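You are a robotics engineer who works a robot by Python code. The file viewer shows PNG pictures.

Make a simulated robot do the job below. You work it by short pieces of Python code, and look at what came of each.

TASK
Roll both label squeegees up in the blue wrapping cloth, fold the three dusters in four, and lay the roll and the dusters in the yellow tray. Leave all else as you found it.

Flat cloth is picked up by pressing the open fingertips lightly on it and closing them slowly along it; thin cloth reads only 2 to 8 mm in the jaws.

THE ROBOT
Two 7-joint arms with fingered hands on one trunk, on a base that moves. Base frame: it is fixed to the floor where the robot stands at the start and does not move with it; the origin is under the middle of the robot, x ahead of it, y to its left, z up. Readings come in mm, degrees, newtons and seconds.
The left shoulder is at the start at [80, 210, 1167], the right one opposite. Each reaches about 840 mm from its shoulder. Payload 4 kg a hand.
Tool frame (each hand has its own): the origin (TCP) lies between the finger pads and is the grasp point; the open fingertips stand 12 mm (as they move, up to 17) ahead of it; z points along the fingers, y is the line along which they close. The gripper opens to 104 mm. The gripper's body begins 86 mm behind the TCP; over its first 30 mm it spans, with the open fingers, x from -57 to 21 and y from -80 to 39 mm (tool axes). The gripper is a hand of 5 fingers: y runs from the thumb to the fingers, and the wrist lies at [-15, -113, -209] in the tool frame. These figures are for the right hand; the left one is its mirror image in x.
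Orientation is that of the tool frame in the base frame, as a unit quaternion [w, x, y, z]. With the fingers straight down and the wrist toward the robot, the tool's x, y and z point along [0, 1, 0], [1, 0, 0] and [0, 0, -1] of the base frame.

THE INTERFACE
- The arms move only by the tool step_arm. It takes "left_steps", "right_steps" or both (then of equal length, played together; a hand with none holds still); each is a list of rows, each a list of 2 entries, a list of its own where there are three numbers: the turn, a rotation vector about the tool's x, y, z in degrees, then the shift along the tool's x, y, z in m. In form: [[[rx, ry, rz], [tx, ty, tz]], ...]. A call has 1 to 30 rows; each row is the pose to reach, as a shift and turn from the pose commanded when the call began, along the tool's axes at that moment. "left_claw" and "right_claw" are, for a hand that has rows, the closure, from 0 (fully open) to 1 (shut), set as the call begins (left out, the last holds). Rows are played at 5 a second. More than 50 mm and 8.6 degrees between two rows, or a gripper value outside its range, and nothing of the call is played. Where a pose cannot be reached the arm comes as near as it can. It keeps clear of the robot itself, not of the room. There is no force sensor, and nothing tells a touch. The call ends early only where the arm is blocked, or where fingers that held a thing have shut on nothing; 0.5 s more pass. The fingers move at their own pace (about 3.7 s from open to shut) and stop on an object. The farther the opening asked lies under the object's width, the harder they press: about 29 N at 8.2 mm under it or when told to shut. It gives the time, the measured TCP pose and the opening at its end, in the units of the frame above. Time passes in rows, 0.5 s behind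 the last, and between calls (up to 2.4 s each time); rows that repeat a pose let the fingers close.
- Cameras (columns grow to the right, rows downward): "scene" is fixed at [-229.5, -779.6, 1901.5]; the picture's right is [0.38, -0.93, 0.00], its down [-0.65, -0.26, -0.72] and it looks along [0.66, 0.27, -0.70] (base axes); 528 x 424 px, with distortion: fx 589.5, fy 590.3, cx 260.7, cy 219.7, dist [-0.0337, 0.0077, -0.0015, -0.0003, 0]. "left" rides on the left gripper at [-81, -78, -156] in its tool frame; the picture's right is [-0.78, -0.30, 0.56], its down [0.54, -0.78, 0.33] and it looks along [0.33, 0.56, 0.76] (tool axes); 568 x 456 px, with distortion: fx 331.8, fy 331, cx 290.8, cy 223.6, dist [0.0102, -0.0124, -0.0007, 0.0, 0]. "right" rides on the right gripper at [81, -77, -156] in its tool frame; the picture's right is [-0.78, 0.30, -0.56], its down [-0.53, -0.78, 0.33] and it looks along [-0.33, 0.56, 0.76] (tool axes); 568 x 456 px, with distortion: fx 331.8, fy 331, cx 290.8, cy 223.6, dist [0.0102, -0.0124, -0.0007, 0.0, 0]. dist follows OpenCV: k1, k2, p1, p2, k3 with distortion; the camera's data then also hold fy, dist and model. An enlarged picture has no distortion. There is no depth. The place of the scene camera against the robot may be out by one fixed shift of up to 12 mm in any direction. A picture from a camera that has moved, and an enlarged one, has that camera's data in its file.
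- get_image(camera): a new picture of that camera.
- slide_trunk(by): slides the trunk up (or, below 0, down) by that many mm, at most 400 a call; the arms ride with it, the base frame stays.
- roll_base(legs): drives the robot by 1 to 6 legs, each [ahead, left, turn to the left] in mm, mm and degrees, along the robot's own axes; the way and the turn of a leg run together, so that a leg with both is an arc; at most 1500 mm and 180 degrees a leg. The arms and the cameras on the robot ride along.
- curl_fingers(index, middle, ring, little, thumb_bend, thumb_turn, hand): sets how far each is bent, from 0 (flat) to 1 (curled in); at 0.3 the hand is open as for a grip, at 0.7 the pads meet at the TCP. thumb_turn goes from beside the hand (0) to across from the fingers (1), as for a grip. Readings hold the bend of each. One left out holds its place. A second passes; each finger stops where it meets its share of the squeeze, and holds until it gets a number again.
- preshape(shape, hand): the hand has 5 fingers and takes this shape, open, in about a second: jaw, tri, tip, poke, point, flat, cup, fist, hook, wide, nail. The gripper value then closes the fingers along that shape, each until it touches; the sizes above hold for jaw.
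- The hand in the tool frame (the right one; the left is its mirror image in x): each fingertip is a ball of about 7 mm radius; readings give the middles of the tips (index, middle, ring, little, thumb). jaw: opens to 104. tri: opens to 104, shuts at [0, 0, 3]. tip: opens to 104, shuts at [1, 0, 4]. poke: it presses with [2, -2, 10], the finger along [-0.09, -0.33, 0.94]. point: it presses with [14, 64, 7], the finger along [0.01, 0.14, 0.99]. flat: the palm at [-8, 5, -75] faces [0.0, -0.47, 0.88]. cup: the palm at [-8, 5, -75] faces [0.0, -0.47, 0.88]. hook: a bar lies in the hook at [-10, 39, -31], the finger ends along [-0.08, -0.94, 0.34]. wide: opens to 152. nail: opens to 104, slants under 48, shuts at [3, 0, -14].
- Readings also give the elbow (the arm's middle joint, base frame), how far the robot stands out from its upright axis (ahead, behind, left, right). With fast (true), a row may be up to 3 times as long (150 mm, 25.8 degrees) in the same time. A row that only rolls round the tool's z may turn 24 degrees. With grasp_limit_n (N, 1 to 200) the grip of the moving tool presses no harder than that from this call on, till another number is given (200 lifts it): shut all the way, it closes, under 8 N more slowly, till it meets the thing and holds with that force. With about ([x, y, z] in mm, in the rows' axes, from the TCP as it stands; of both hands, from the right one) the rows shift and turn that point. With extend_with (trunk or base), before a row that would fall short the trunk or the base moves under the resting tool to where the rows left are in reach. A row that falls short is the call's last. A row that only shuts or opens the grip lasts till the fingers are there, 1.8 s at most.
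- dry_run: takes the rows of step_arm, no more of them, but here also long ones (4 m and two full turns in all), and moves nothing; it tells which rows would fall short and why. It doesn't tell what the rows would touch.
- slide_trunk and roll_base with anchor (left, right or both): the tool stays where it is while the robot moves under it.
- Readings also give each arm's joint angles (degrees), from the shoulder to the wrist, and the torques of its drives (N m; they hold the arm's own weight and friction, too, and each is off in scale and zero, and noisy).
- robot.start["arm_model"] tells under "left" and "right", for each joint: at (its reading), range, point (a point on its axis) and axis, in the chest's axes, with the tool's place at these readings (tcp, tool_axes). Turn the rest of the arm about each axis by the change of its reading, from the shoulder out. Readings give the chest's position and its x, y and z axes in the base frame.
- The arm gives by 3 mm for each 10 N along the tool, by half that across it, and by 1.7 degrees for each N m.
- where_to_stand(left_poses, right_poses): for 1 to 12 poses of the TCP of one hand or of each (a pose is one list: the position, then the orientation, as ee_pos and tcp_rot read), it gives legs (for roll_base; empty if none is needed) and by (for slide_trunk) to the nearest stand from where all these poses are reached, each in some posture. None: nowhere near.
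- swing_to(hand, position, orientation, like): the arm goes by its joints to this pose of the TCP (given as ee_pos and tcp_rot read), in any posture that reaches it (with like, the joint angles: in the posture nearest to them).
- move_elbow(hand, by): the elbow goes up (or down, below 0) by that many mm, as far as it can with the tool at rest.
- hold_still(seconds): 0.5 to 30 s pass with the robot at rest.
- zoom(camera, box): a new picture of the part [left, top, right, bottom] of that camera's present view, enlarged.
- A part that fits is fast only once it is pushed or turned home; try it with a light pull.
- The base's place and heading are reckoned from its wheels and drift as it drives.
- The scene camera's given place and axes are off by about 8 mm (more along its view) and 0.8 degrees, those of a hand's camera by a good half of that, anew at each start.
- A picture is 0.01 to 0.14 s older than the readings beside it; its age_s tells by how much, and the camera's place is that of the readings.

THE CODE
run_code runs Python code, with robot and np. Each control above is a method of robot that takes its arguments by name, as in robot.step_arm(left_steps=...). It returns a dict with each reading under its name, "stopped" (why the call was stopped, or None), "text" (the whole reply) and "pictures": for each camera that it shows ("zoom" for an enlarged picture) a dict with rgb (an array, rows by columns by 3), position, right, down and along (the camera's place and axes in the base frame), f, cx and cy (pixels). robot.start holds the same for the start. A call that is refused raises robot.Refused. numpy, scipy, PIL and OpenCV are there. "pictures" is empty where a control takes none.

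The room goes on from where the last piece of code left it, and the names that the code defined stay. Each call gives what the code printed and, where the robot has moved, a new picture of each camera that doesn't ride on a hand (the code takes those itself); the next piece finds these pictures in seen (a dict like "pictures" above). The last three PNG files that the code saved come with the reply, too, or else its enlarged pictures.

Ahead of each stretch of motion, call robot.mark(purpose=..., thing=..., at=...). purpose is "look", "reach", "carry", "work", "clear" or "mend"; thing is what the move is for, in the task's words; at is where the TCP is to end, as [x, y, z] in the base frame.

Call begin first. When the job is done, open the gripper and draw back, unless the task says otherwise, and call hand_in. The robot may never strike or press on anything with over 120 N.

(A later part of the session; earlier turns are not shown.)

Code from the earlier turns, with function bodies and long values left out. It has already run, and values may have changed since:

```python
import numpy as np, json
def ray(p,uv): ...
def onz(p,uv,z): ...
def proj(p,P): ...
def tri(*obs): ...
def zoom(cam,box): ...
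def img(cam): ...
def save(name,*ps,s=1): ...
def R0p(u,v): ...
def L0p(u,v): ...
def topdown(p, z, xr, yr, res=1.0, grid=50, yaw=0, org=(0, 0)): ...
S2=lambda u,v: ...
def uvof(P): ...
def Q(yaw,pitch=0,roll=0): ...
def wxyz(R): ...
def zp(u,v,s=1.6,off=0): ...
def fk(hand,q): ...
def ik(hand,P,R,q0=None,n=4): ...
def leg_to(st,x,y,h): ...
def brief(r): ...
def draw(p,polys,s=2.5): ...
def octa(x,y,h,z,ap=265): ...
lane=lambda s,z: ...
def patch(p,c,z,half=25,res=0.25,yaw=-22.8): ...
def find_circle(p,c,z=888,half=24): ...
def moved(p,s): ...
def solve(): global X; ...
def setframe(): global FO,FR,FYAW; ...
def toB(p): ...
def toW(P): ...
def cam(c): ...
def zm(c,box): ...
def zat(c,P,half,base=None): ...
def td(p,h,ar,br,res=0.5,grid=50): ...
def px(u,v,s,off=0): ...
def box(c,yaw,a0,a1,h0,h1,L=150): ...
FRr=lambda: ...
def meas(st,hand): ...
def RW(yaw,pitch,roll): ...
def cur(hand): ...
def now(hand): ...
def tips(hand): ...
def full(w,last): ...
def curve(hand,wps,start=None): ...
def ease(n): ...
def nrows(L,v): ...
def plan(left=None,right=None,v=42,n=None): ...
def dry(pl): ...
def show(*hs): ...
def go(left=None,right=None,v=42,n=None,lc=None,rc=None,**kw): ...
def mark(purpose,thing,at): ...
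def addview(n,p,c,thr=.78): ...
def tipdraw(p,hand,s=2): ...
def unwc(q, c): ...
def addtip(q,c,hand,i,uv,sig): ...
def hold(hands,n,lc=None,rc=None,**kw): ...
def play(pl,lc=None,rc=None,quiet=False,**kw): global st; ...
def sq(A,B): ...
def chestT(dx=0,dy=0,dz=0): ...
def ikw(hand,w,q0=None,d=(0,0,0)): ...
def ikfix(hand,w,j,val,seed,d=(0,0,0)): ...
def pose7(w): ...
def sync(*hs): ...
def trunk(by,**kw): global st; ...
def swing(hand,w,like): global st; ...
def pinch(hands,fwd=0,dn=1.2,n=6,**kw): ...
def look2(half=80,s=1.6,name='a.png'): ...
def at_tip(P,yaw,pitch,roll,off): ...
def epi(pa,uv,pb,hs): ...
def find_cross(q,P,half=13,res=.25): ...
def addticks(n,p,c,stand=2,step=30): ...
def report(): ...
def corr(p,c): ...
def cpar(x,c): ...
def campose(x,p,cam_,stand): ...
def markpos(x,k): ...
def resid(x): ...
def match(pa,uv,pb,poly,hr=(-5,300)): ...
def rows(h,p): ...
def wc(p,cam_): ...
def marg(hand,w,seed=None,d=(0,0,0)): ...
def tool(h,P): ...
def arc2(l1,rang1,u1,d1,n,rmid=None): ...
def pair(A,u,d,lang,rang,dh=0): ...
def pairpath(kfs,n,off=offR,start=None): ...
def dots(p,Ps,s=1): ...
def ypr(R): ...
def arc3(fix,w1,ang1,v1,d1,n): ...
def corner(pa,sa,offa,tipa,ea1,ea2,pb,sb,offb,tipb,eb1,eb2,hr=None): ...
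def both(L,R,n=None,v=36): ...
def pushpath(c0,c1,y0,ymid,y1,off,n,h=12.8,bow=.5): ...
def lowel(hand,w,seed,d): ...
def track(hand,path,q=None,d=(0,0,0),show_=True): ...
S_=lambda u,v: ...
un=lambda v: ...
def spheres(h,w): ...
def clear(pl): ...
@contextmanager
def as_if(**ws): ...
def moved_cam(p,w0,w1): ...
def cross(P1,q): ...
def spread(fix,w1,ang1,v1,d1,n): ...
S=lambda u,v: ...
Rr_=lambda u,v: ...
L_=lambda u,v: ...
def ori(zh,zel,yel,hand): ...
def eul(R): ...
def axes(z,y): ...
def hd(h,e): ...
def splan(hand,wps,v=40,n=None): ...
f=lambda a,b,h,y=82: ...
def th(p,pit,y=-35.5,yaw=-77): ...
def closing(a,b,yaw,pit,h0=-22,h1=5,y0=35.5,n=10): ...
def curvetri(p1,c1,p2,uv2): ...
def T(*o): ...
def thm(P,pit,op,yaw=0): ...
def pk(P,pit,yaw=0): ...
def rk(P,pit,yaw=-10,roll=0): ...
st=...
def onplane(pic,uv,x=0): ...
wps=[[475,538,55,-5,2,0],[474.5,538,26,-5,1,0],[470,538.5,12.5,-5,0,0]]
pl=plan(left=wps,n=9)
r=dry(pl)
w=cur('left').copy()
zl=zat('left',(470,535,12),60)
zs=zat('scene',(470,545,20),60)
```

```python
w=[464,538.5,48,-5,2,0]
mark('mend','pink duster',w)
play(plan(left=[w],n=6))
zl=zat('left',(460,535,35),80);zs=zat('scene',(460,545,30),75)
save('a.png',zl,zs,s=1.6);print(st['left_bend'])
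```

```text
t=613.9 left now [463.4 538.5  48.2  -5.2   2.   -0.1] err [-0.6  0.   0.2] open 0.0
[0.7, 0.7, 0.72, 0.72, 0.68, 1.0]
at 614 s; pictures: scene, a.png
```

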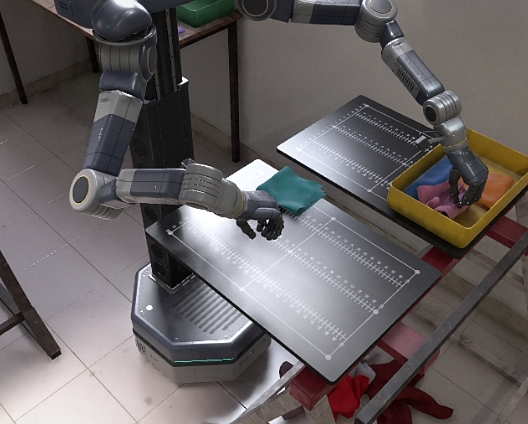

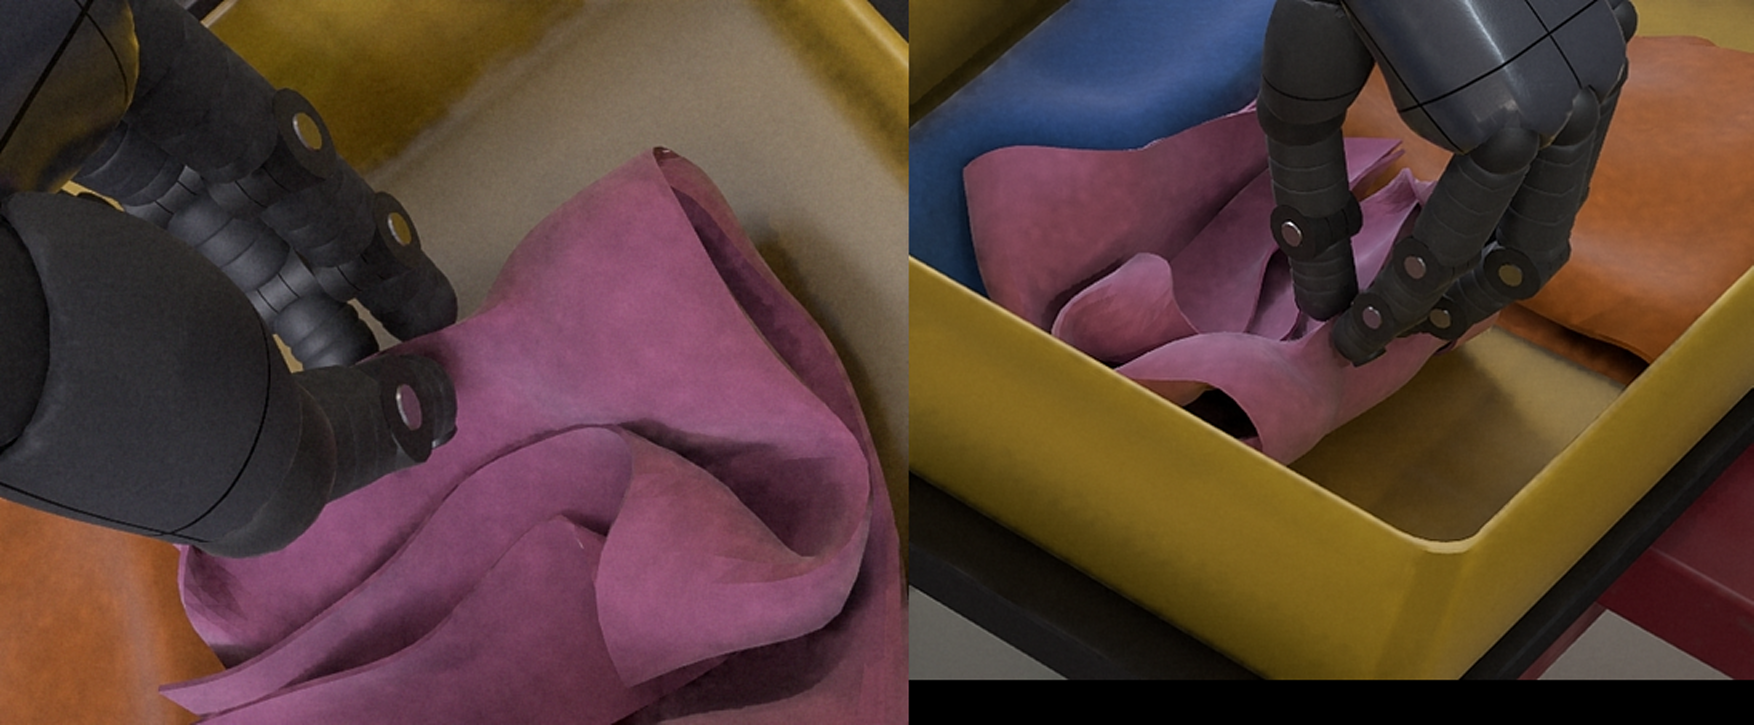

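```python
w=[452,540,100,-5,4,0]
play(plan(left=[w],n=7))
zl=zat('left',(440,540,60),110);zs=zat('scene',(440,545,50),90);zr=zat('right',(440,545,70),100)
save('a.png',zl,zs,s=1.6);save('b.png',zr,s=1.6)
```

```text
t=615.7 left now [451.6 541.1 100.9  -5.2   4.1   0.2] err [-0.4  1.1  0.9] open 0.0
at 616 s; pictures: scene, a.png, b.png
```

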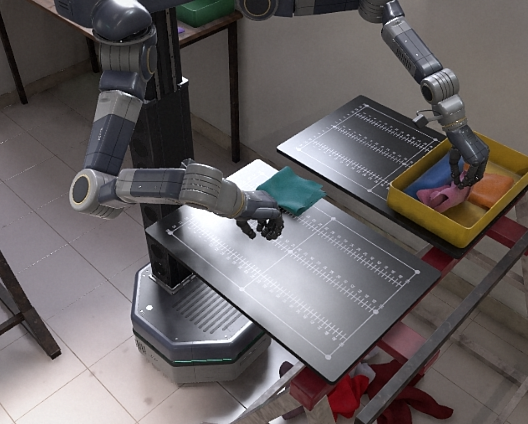

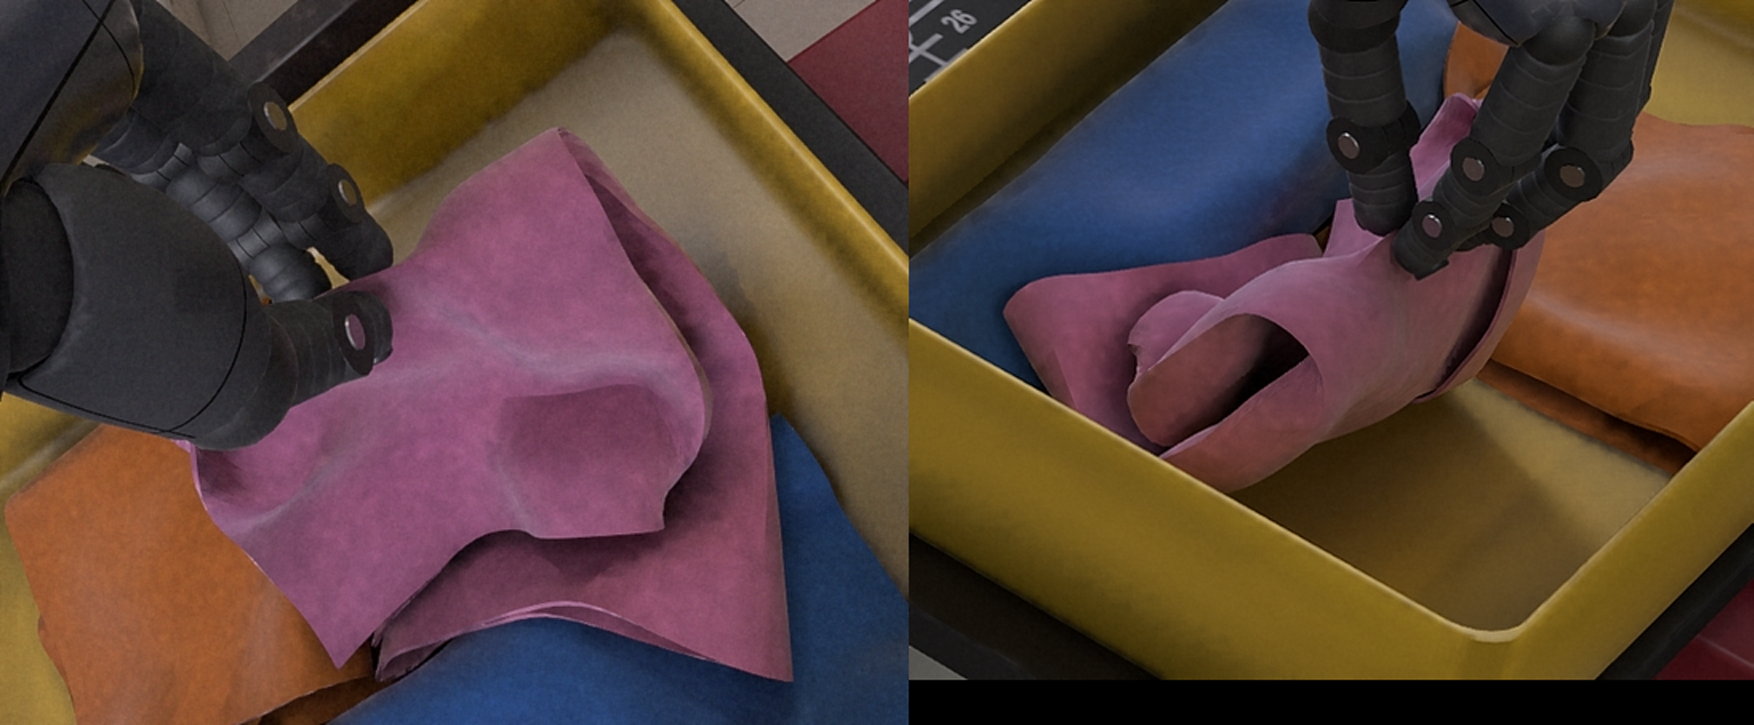

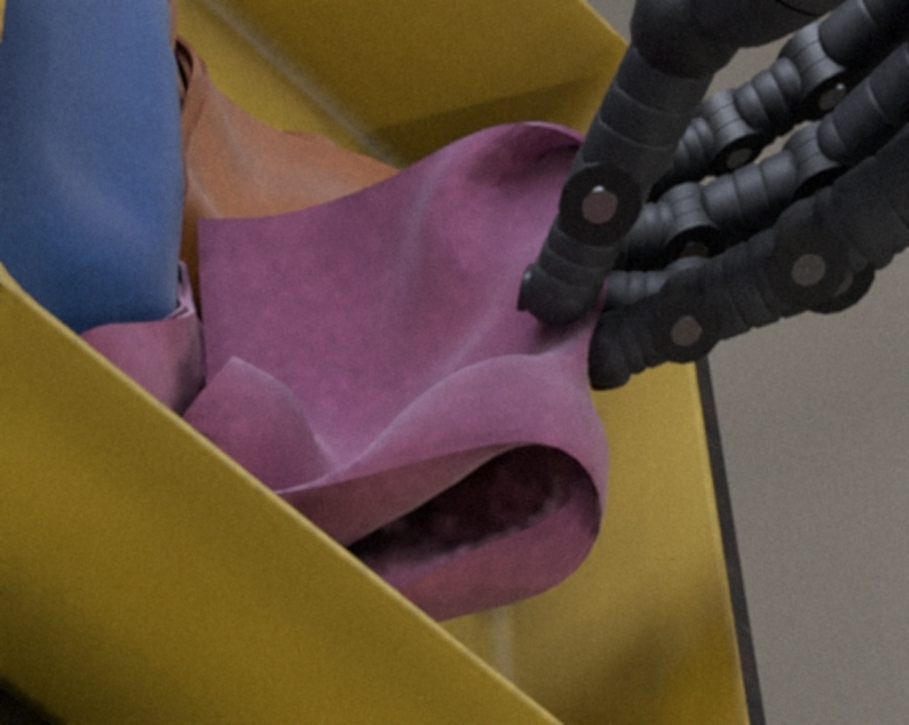

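```python
w=[475,540,172,-3,8,0]
play(plan(left=[[455,540,140,-4,6,0],w],n=8))
zl=zat('left',(470,540,120),120);zs=zat('scene',(470,545,100),100);zr=zat('right',(470,545,110),110)
save('a.png',zl,zs,s=1.6);save('b.png',zr,s=1.6)
```

```text
t=618.1 left now [474.6 540.6 172.8  -3.2   8.   -0. ] err [-0.4  0.6  0.8] open 0.0
at 619 s; pictures: scene, a.png, b.png
```

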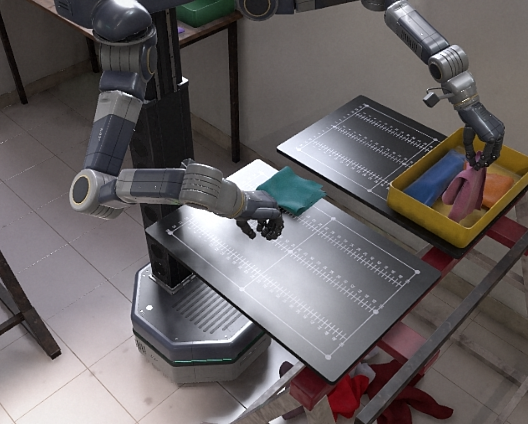

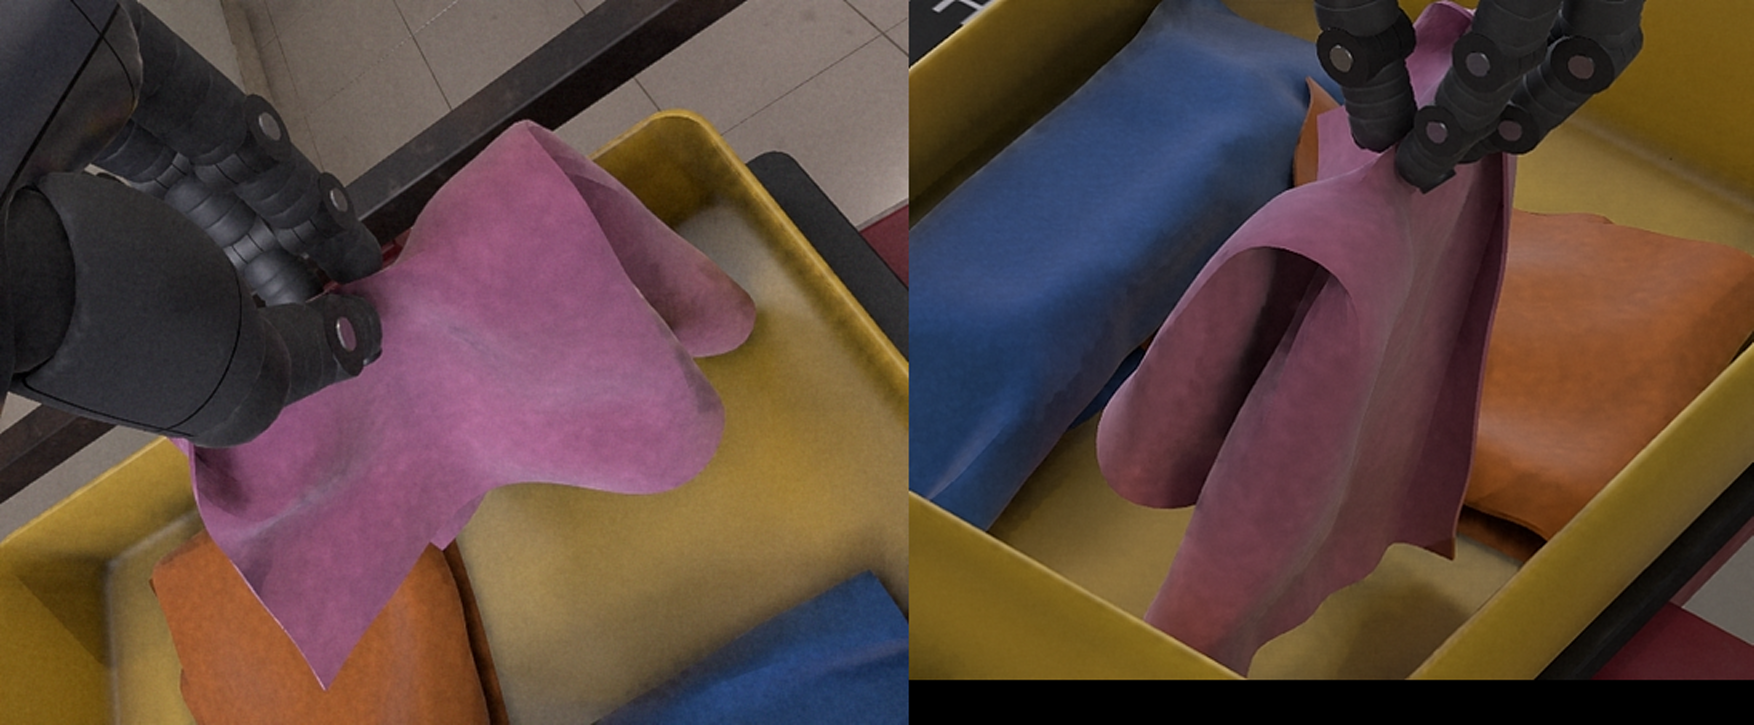

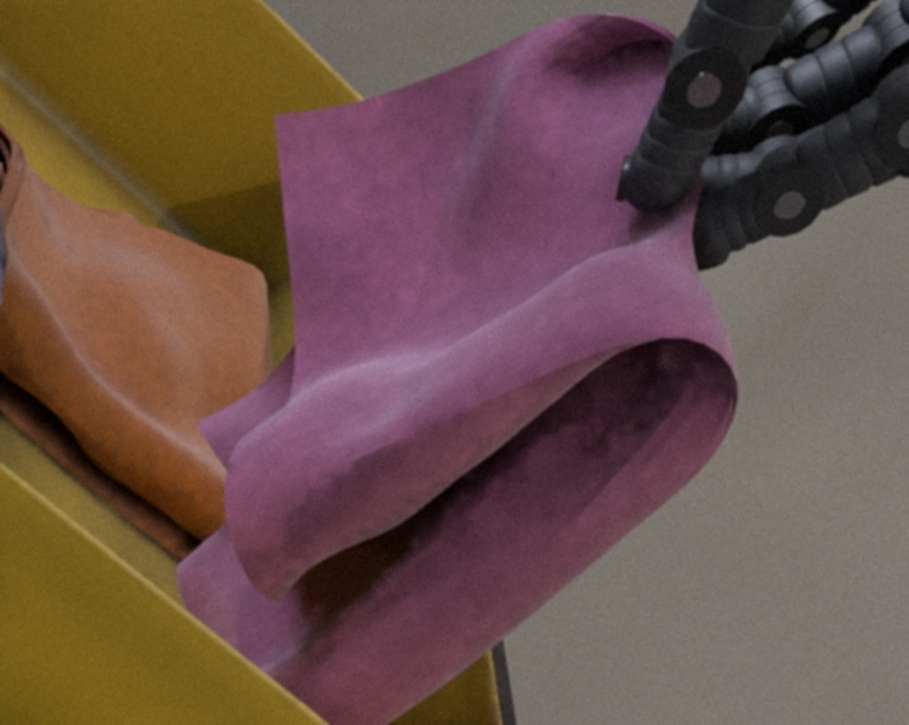

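```python
print('c1',T((zl,px(325,688,1.6)),(zr,px(275,117,1.6)),(zs,px(1318,115,1.6,909))))
print('c2?',T((zl,px(443,548,1.6)),(zr,px(200,427,1.6))))
print('far corner',[onz(zs,px(1453,558,1.6,909),h).round().tolist() for h in (5,15,25,35,45)])
print('near low',[onz(zs,px(1248,675,1.6,909),h).round().tolist() for h in (5,15,25,35,45)])
print('spine -b',T((zl,px(527,121,1.6)),(zs,px(1335,270,1.6,909))),T((zl,px(527,121,1.6)),(zr,px(735,375,1.6))))
print('top loop bottom',T((zl,px(700,470,1.6)),(zs,px(1130,497,1.6,909))))
print('low loop',T((zl,px(755,315,1.6)),(zs,px(1248,675,1.6,909))))
save('a.png',zat('scene',(480,560,70),70),zat('left',(475,590,130),70),s=1.6)
save('b.png',zat('right',(470,545,80),150),s=1.6)
```

```text
c1 (array([420., 618., 102.]), [2.3, 1.5, 3.0], array([ 74., -68.,  62.]))
c2? (array([457., 599.,  39.]), [1.9, 1.9], array([ 57., -39., 130.]))
far corner [[500.0, 603.0, 5.0], [503.0, 592.0, 15.0], [507.0, 580.0, 25.0], [510.0, 568.0, 35.0], [514.0, 557.0, 45.0]]
near low [[484.0, 523.0, 5.0], [488.0, 512.0, 15.0], [492.0, 501.0, 25.0], [495.0, 491.0, 35.0], [499.0, 480.0, 45.0]]
spine -b (array([485., 485., 169.]), [0.4, 0.4], array([-55.,  13.,   6.])) (array([486., 486., 165.]), [1.5, 1.5], array([-54.,  14.,  10.]))
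top loop bottom (array([441., 511.,  49.]), [2.6, 2.6], array([-32., -49., 118.]))
low loop (array([487., 479.,  35.]), [12.9, 12.9], array([-61.,  -4., 139.]))
at 620 s; pictures: a.png, b.png
```

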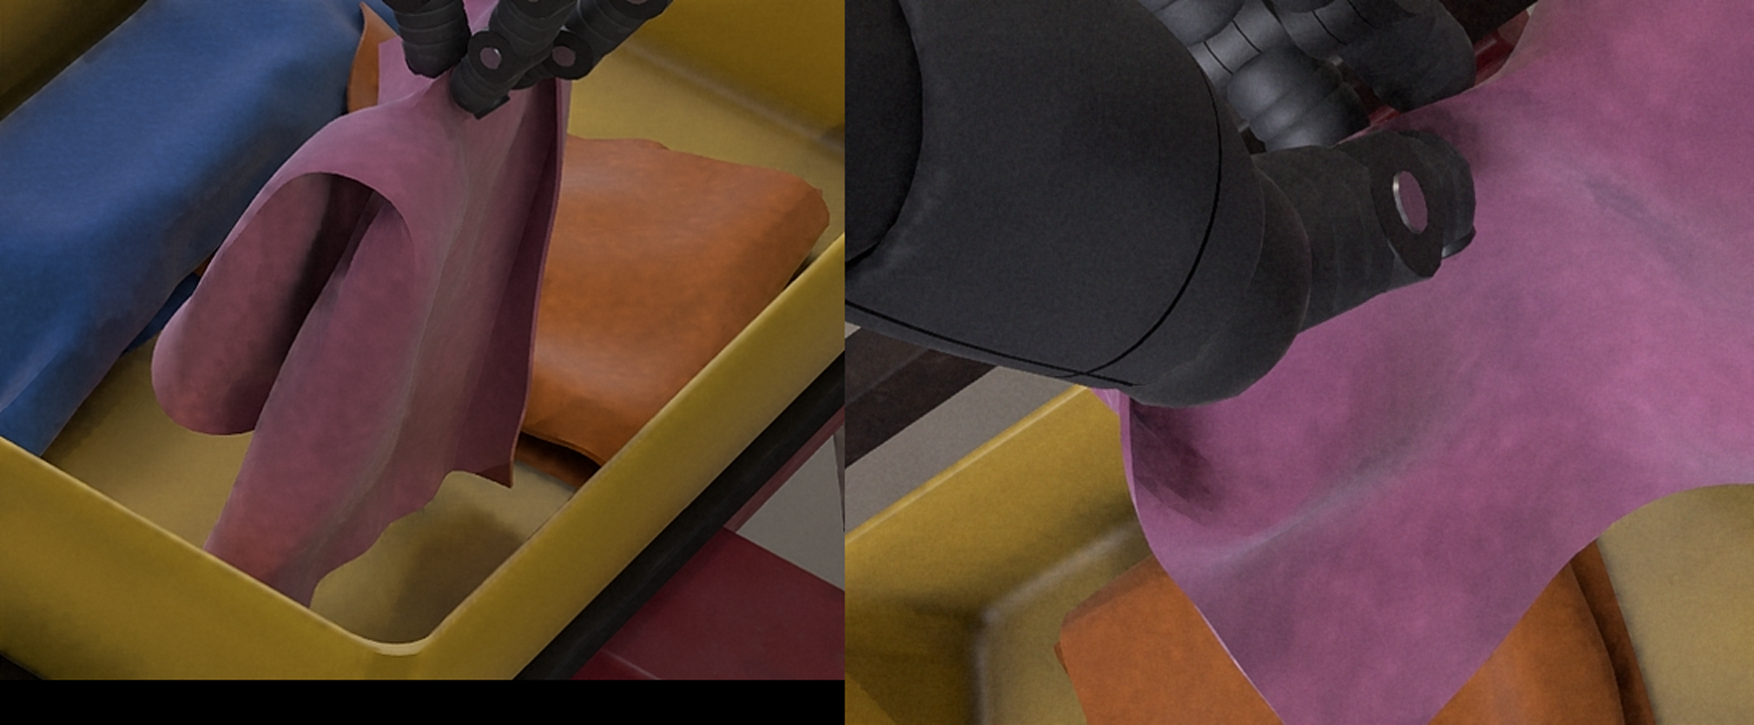

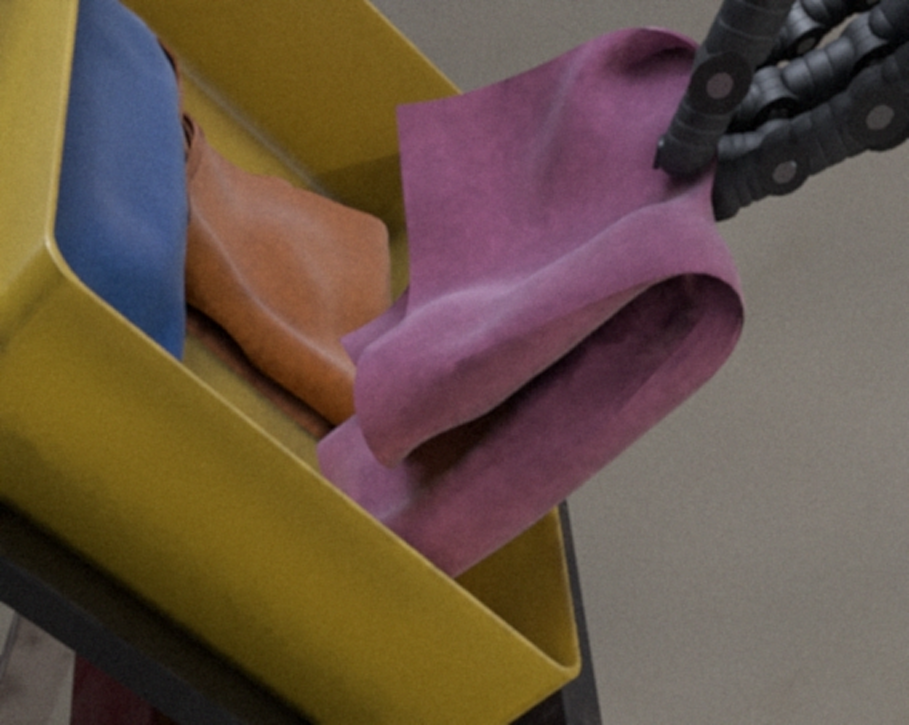

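```python
za=zat('scene',(500,575,40),30);zb=zat('scene',(485,575,150),30)
save('a.png',za,zb,s=1.6)
zc=zat('right',(470,560,40),55);zd=zat('left',(460,585,50),60)
save('b.png',zc,zd,s=1.6)
print(za['position'],zc['position'],zd['position'])
```

```text
[ 858.8 -572.6 1022.8] [161.6 -29.9 293.2] [368.6 467.6 315.7]
at 620 s; pictures: a.png, b.png
```

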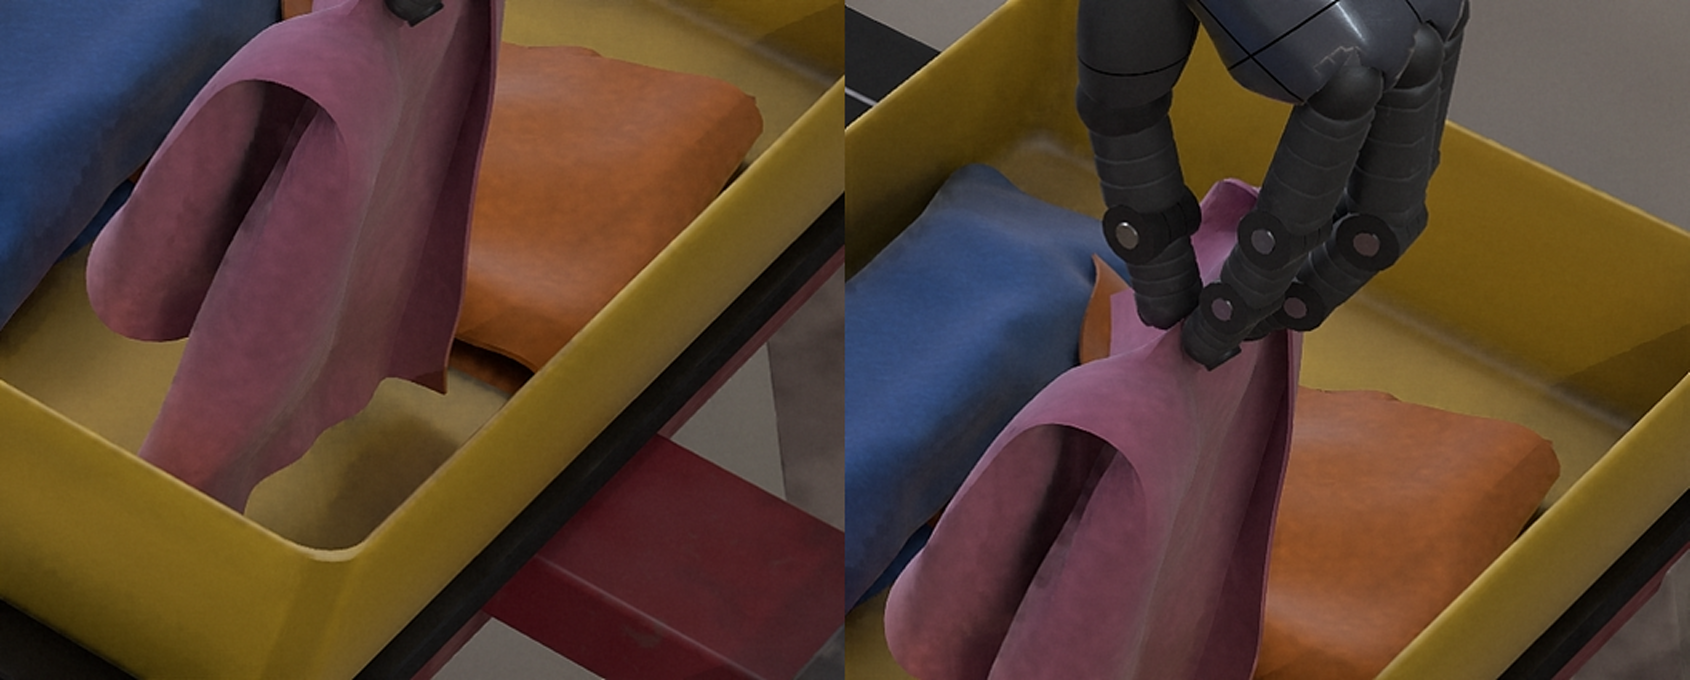

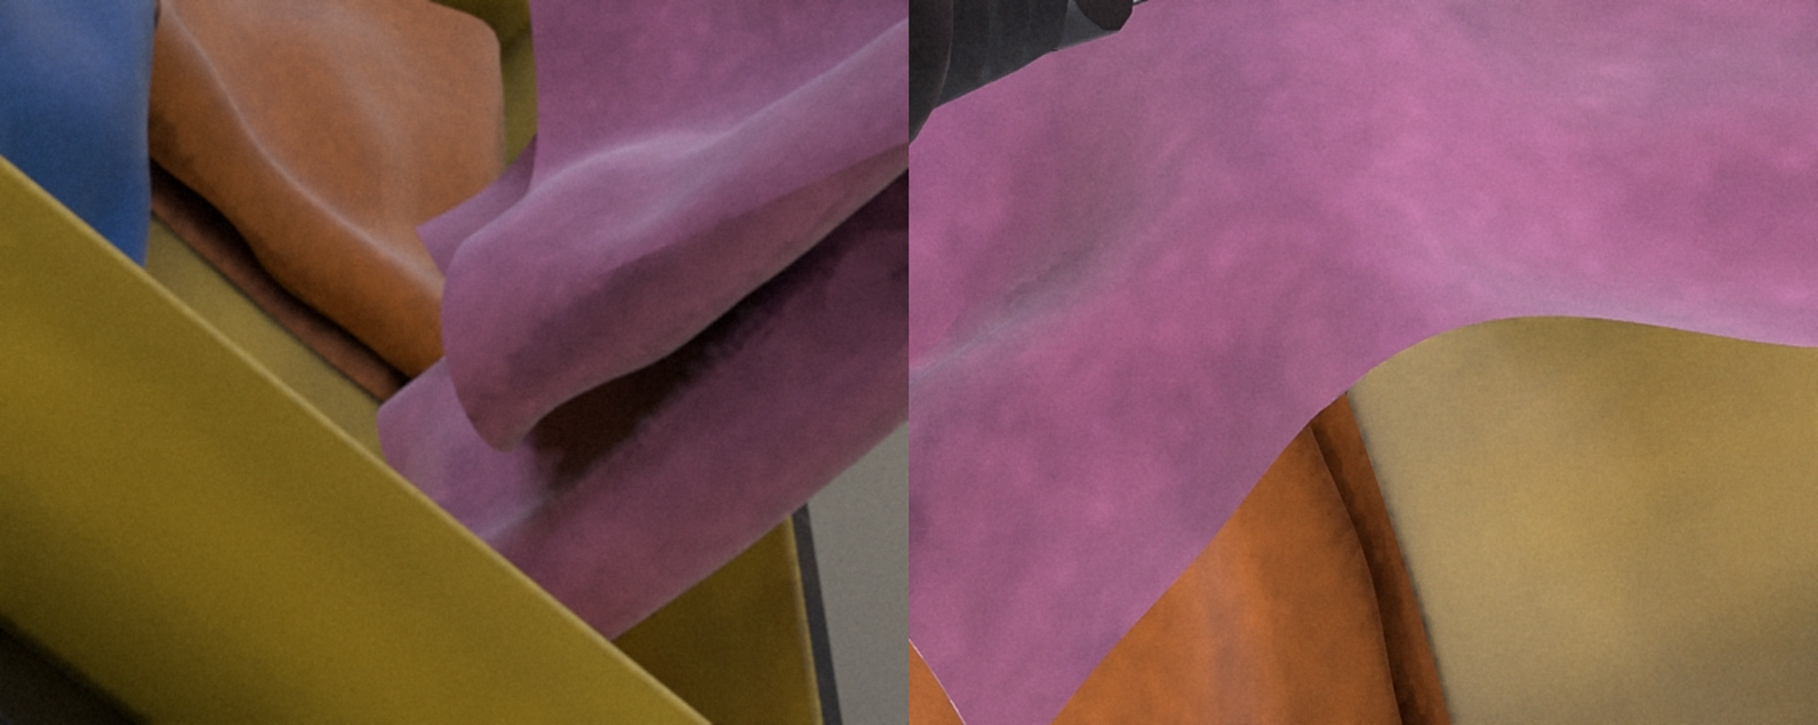

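```python
print('A',T((zc,px(420,228,1.6)),(za,px(445,393,1.6))))
print('B',T((zc,px(380,410,1.6)),(za,px(445,393,1.6))))
print('B2',T((zc,px(380,410,1.6)),(za,px(246,512,1.6))))
zl=zat('left',(470,545,110),130);z1=zat('left',(425,612,103),35);z2=zat('right',(425,612,110),50)
save('a.png',zl,cam('left'),s=1.6);save('b.png',z1,z2,s=1.6)
```

```text
A (array([488., 627.,   9.]), [21.4, 21.4], array([ 87., -14., 163.]))
B (array([496., 618.,  -6.]), [2.2, 2.2], array([ 79.,  -8., 179.]))
B2 (array([474., 549.,   7.]), [21.3, 21.3], array([  8., -24., 164.]))
at 620 s; pictures: a.png, b.png
```

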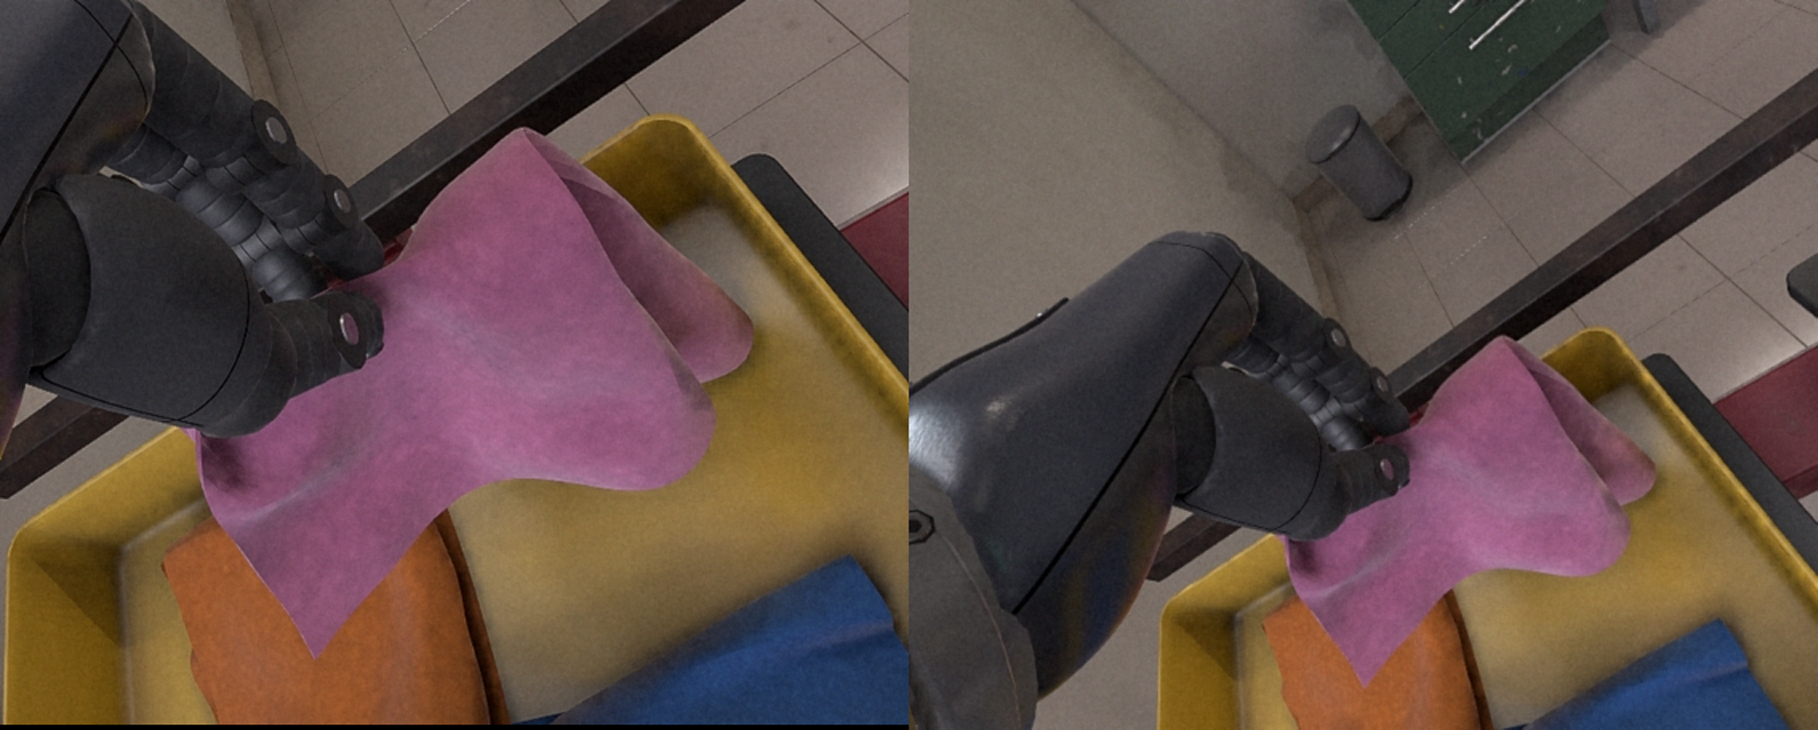

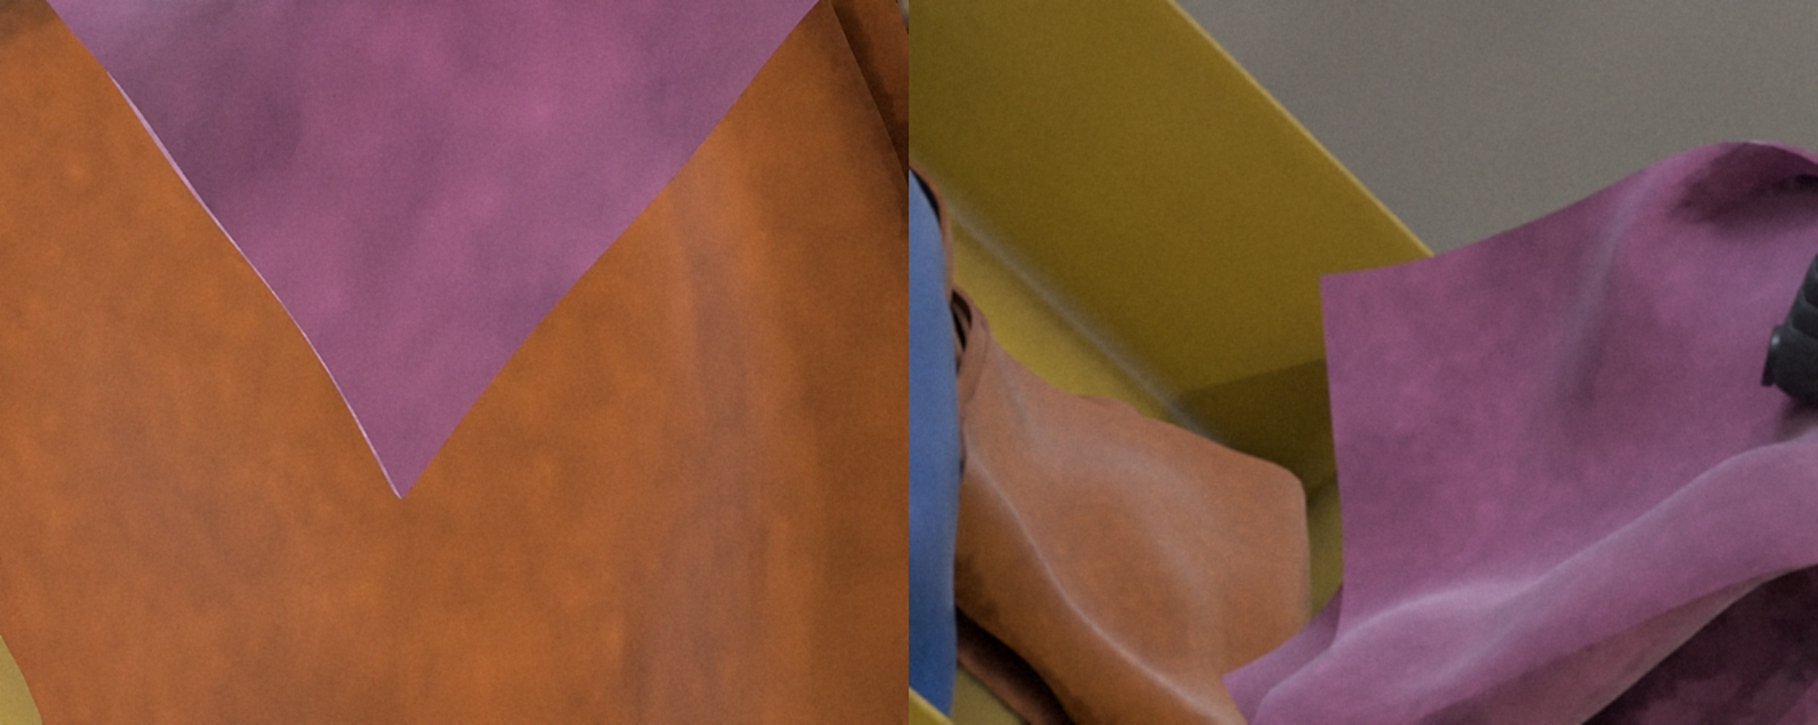

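```python
print('O spine +b',T((z2,px(1750,143,1.6,909)),(zb,px(1225,182,1.6,844.8))))
print('c1',T((z1,px(402,497,1.6)),(z2,px(1321,276,1.6,909)),(zb,px(1113,294,1.6,844.8))))
for uv in [(752,335),(745,362),(705,382)]:
    P=[onz(zl,px(*uv,1.6),h) for h in (5,15,25,35,45)]
    print(uv,[p.round().tolist() for p in P],[(proj(za,p)[0]*1.6).round().tolist() for p in P])
for uv in [(445,393),(385,378),(310,440),(246,505)]:
    P=[onz(za,px(*uv,1.6),h) for h in (5,15,25,35,45)]
    print(uv,[p.round().tolist() for p in P],[(proj(zc,p)[0]*1.6).round().tolist() for p in P])
TL=[px(*uv,1.6) for uv in [(100,235),(87,270),(100,315),(140,339),(188,339)]]
for uv in [(714,415),(700,465),(650,490),(560,480)]: print('toploop',match(zl,px(*uv,1.6),za,TL,(0,150)))
```

```text
O spine +b (array([452., 593., 172.]), [1.5, 1.5], array([ 51., -25.,  -3.]))
c1 (array([422., 621., 102.]), [1.2, 1.3, 2.0], array([ 77., -66.,  62.]))
(752, 335) [[477.0, 474.0, 5.0], [473.0, 474.0, 15.0], [470.0, 474.0, 25.0], [466.0, 473.0, 35.0], [463.0, 473.0, 45.0]] [[113.0, 584.0], [110.0, 551.0], [107.0, 518.0], [103.0, 484.0], [100.0, 450.0]]
(745, 362) [[470.0, 481.0, 5.0], [466.0, 481.0, 15.0], [463.0, 480.0, 25.0], [460.0, 480.0, 35.0], [457.0, 480.0, 45.0]] [[105.0, 557.0], [102.0, 525.0], [99.0, 492.0], [96.0, 460.0], [92.0, 427.0]]
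(705, 382) [[470.0, 497.0, 5.0], [467.0, 496.0, 15.0], [463.0, 495.0, 25.0], [460.0, 494.0, 35.0], [457.0, 493.0, 45.0]] [[137.0, 529.0], [133.0, 498.0], [129.0, 466.0], [125.0, 434.0], [121.0, 403.0]]
(445, 393) [[501.0, 603.0, 5.0], [505.0, 591.0, 15.0], [508.0, 580.0, 25.0], [512.0, 568.0, 35.0], [515.0, 557.0, 45.0]] [[430.0, 442.0], [477.0, 452.0], [526.0, 462.0], [576.0, 473.0], [629.0, 484.0]]
(385, 378) [[487.0, 597.0, 5.0], [490.0, 585.0, 15.0], [494.0, 574.0, 25.0], [498.0, 562.0, 35.0], [501.0, 551.0, 45.0]] [[384.0, 422.0], [431.0, 432.0], [480.0, 442.0], [531.0, 453.0], [584.0, 464.0]]
(310, 440) [[485.0, 560.0, 5.0], [488.0, 549.0, 15.0], [492.0, 538.0, 25.0], [496.0, 527.0, 35.0], [499.0, 515.0, 45.0]] [[382.0, 520.0], [431.0, 531.0], [482.0, 543.0], [534.0, 555.0], [589.0, 567.0]]
(246, 505) [[486.0, 525.0, 5.0], [489.0, 515.0, 15.0], [493.0, 504.0, 25.0], [497.0, 493.0, 35.0], [500.0, 482.0, 45.0]] [[390.0, 626.0], [440.0, 639.0], [492.0, 651.0], [546.0, 664.0], [603.0, 678.0]]
toploop (array([437.1, 492.4,  79.5]), np.float64(1.9))
toploop (array([430.7, 504. ,  67.8]), np.float64(6.4))
toploop (array([438. , 525.9,  38.2]), np.float64(0.2))
toploop (array([455.4, 553.8,  30.5]), np.float64(23.9))
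at 620 s; pictures: none, as the robot has not moved
```

```python
w=[285,225,205,10,4,0]
pl={'left':splan('left',[[468,536,225,-2,8,0],[440,480,262,0,7,0],[350,340,255,6,5,0],w],v=38)}
print(len(pl['left']),clear(pl).min(),marg('left',w),[marg('left',q)[0] for q in ([270,222,150,10,0,0],[340,235,40,10,-15,0],[370,240,25,10,-20,0])])
r=dry(pl);print('short' in r['text'])
if 'short' not in r['text']:
    mark('mend','pink duster',[370,240,25]);play(pl)
    zl=zat('left',(280,225,140),140);zs=zat('scene',(280,225,110),130);zr=cam('right')
    save('a.png',zl,zs,s=1.6);save('b.png',zr,zat('scene',(440,620,20),170),s=1.6)
```

```text
15 102.0 (20, array([   1.,  104., -104.,   88.,   63.,  -80.,   99.]), array([126., 508., 478.])) [26, 32, 34]
every row is in reach
left fingertips at the last pose, as now bent (base frame): [[729.0, -558.0, 1083.0], [747.0, -561.0, 1082.0], [763.0, -560.0, 1087.0], [777.0, -564.0, 1099.0], [739.0, -544.0, 1083.0]]
False
t=623.8 left now [284.4 225.  204.7   9.9   4.    0.2] err [-0.6 -0.  -0.3] open 0.0
at 625 s; pictures: scene, a.png, b.png
```

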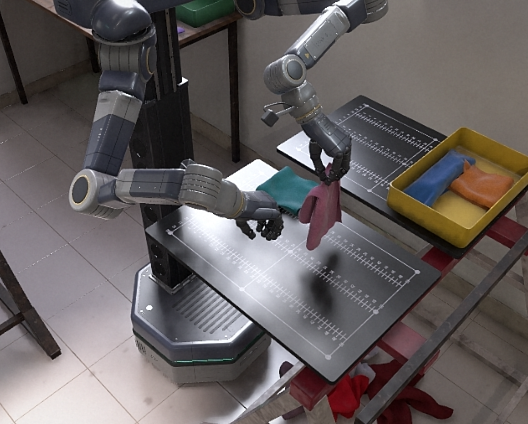

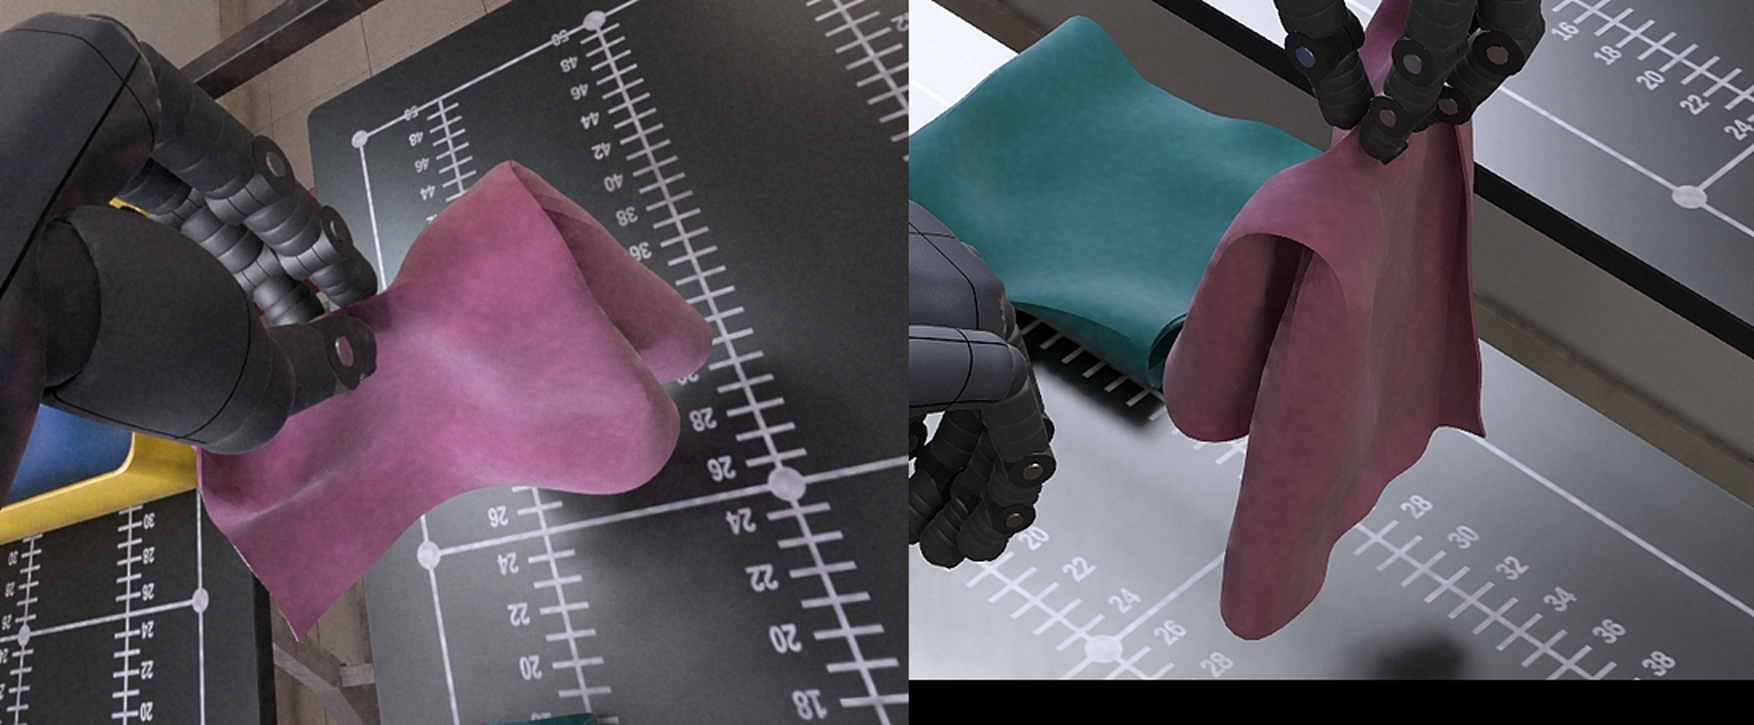

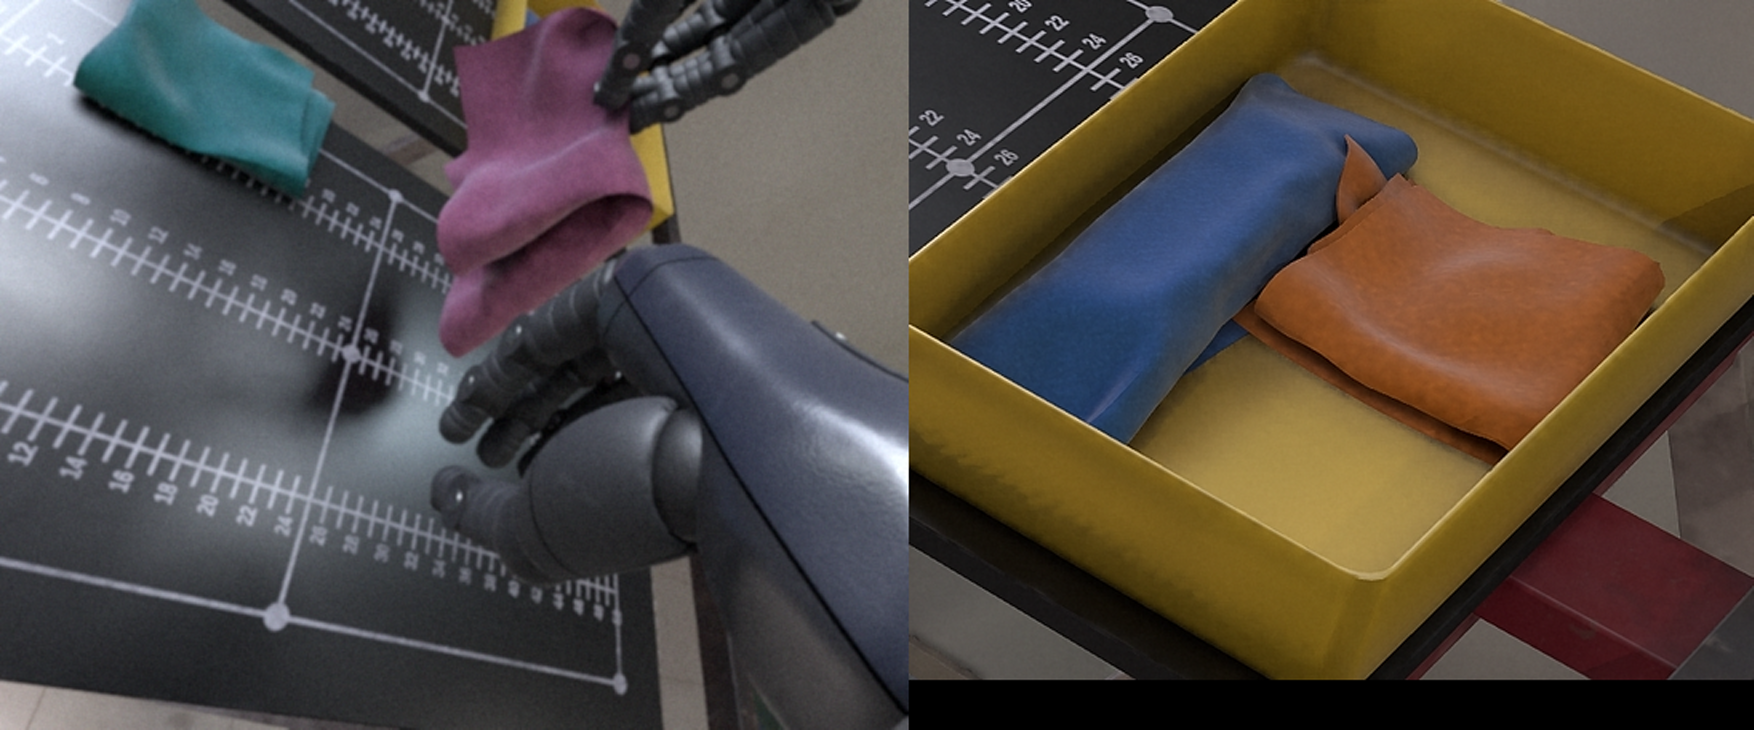

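```python
print('low loop',T((zs,px(1255,638,1.6,909)),(zr,px(457,355,1.6))))
print('low loop L',T((zs,px(1240,634,1.6,909)),(zl,px(708,352,1.6))))
print('top loop',T((zs,px(1190,434,1.6,909)),(zl,px(665,470,1.6))),T((zs,px(1200,438,1.6,909)),(zr,px(443,250,1.6))))
print('c1',T((zl,px(298,640,1.6)),(zr,px(455,46,1.6))))
z2=zat('right',(285,235,100),110)
save('a.png',z2,s=1.6)
print('c4',[onz(zs,px(1485,435,1.6,909),h).round().tolist() for h in (25,40,55,70)],[(proj(z2,onz(zs,px(1485,435,1.6,909),h))[0]*1.6).round().tolist() for h in (25,40,55,70)])
```

```text
low loop (array([305., 165.,  41.]), [1.3, 1.3], array([-63.,  -2., 164.]))
low loop L (array([296., 167.,  35.]), [2.7, 2.7], array([-60., -11., 169.]))
top loop (array([252., 188.,  76.]), [3.0, 3.0], array([-31., -47., 125.])) (array([259., 191.,  84.]), [4.1, 4.1], array([-29., -39., 118.]))
c1 (array([217., 295., 139.]), [0.4, 0.4], array([ 80., -59.,  62.]))
c4 [[289.0, 301.0, 25.0], [298.0, 288.0, 40.0], [306.0, 275.0, 55.0], [315.0, 261.0, 70.0]] [[337.0, 373.0], [382.0, 387.0], [432.0, 402.0], [484.0, 419.0]]
at 625 s; pictures: a.png
```

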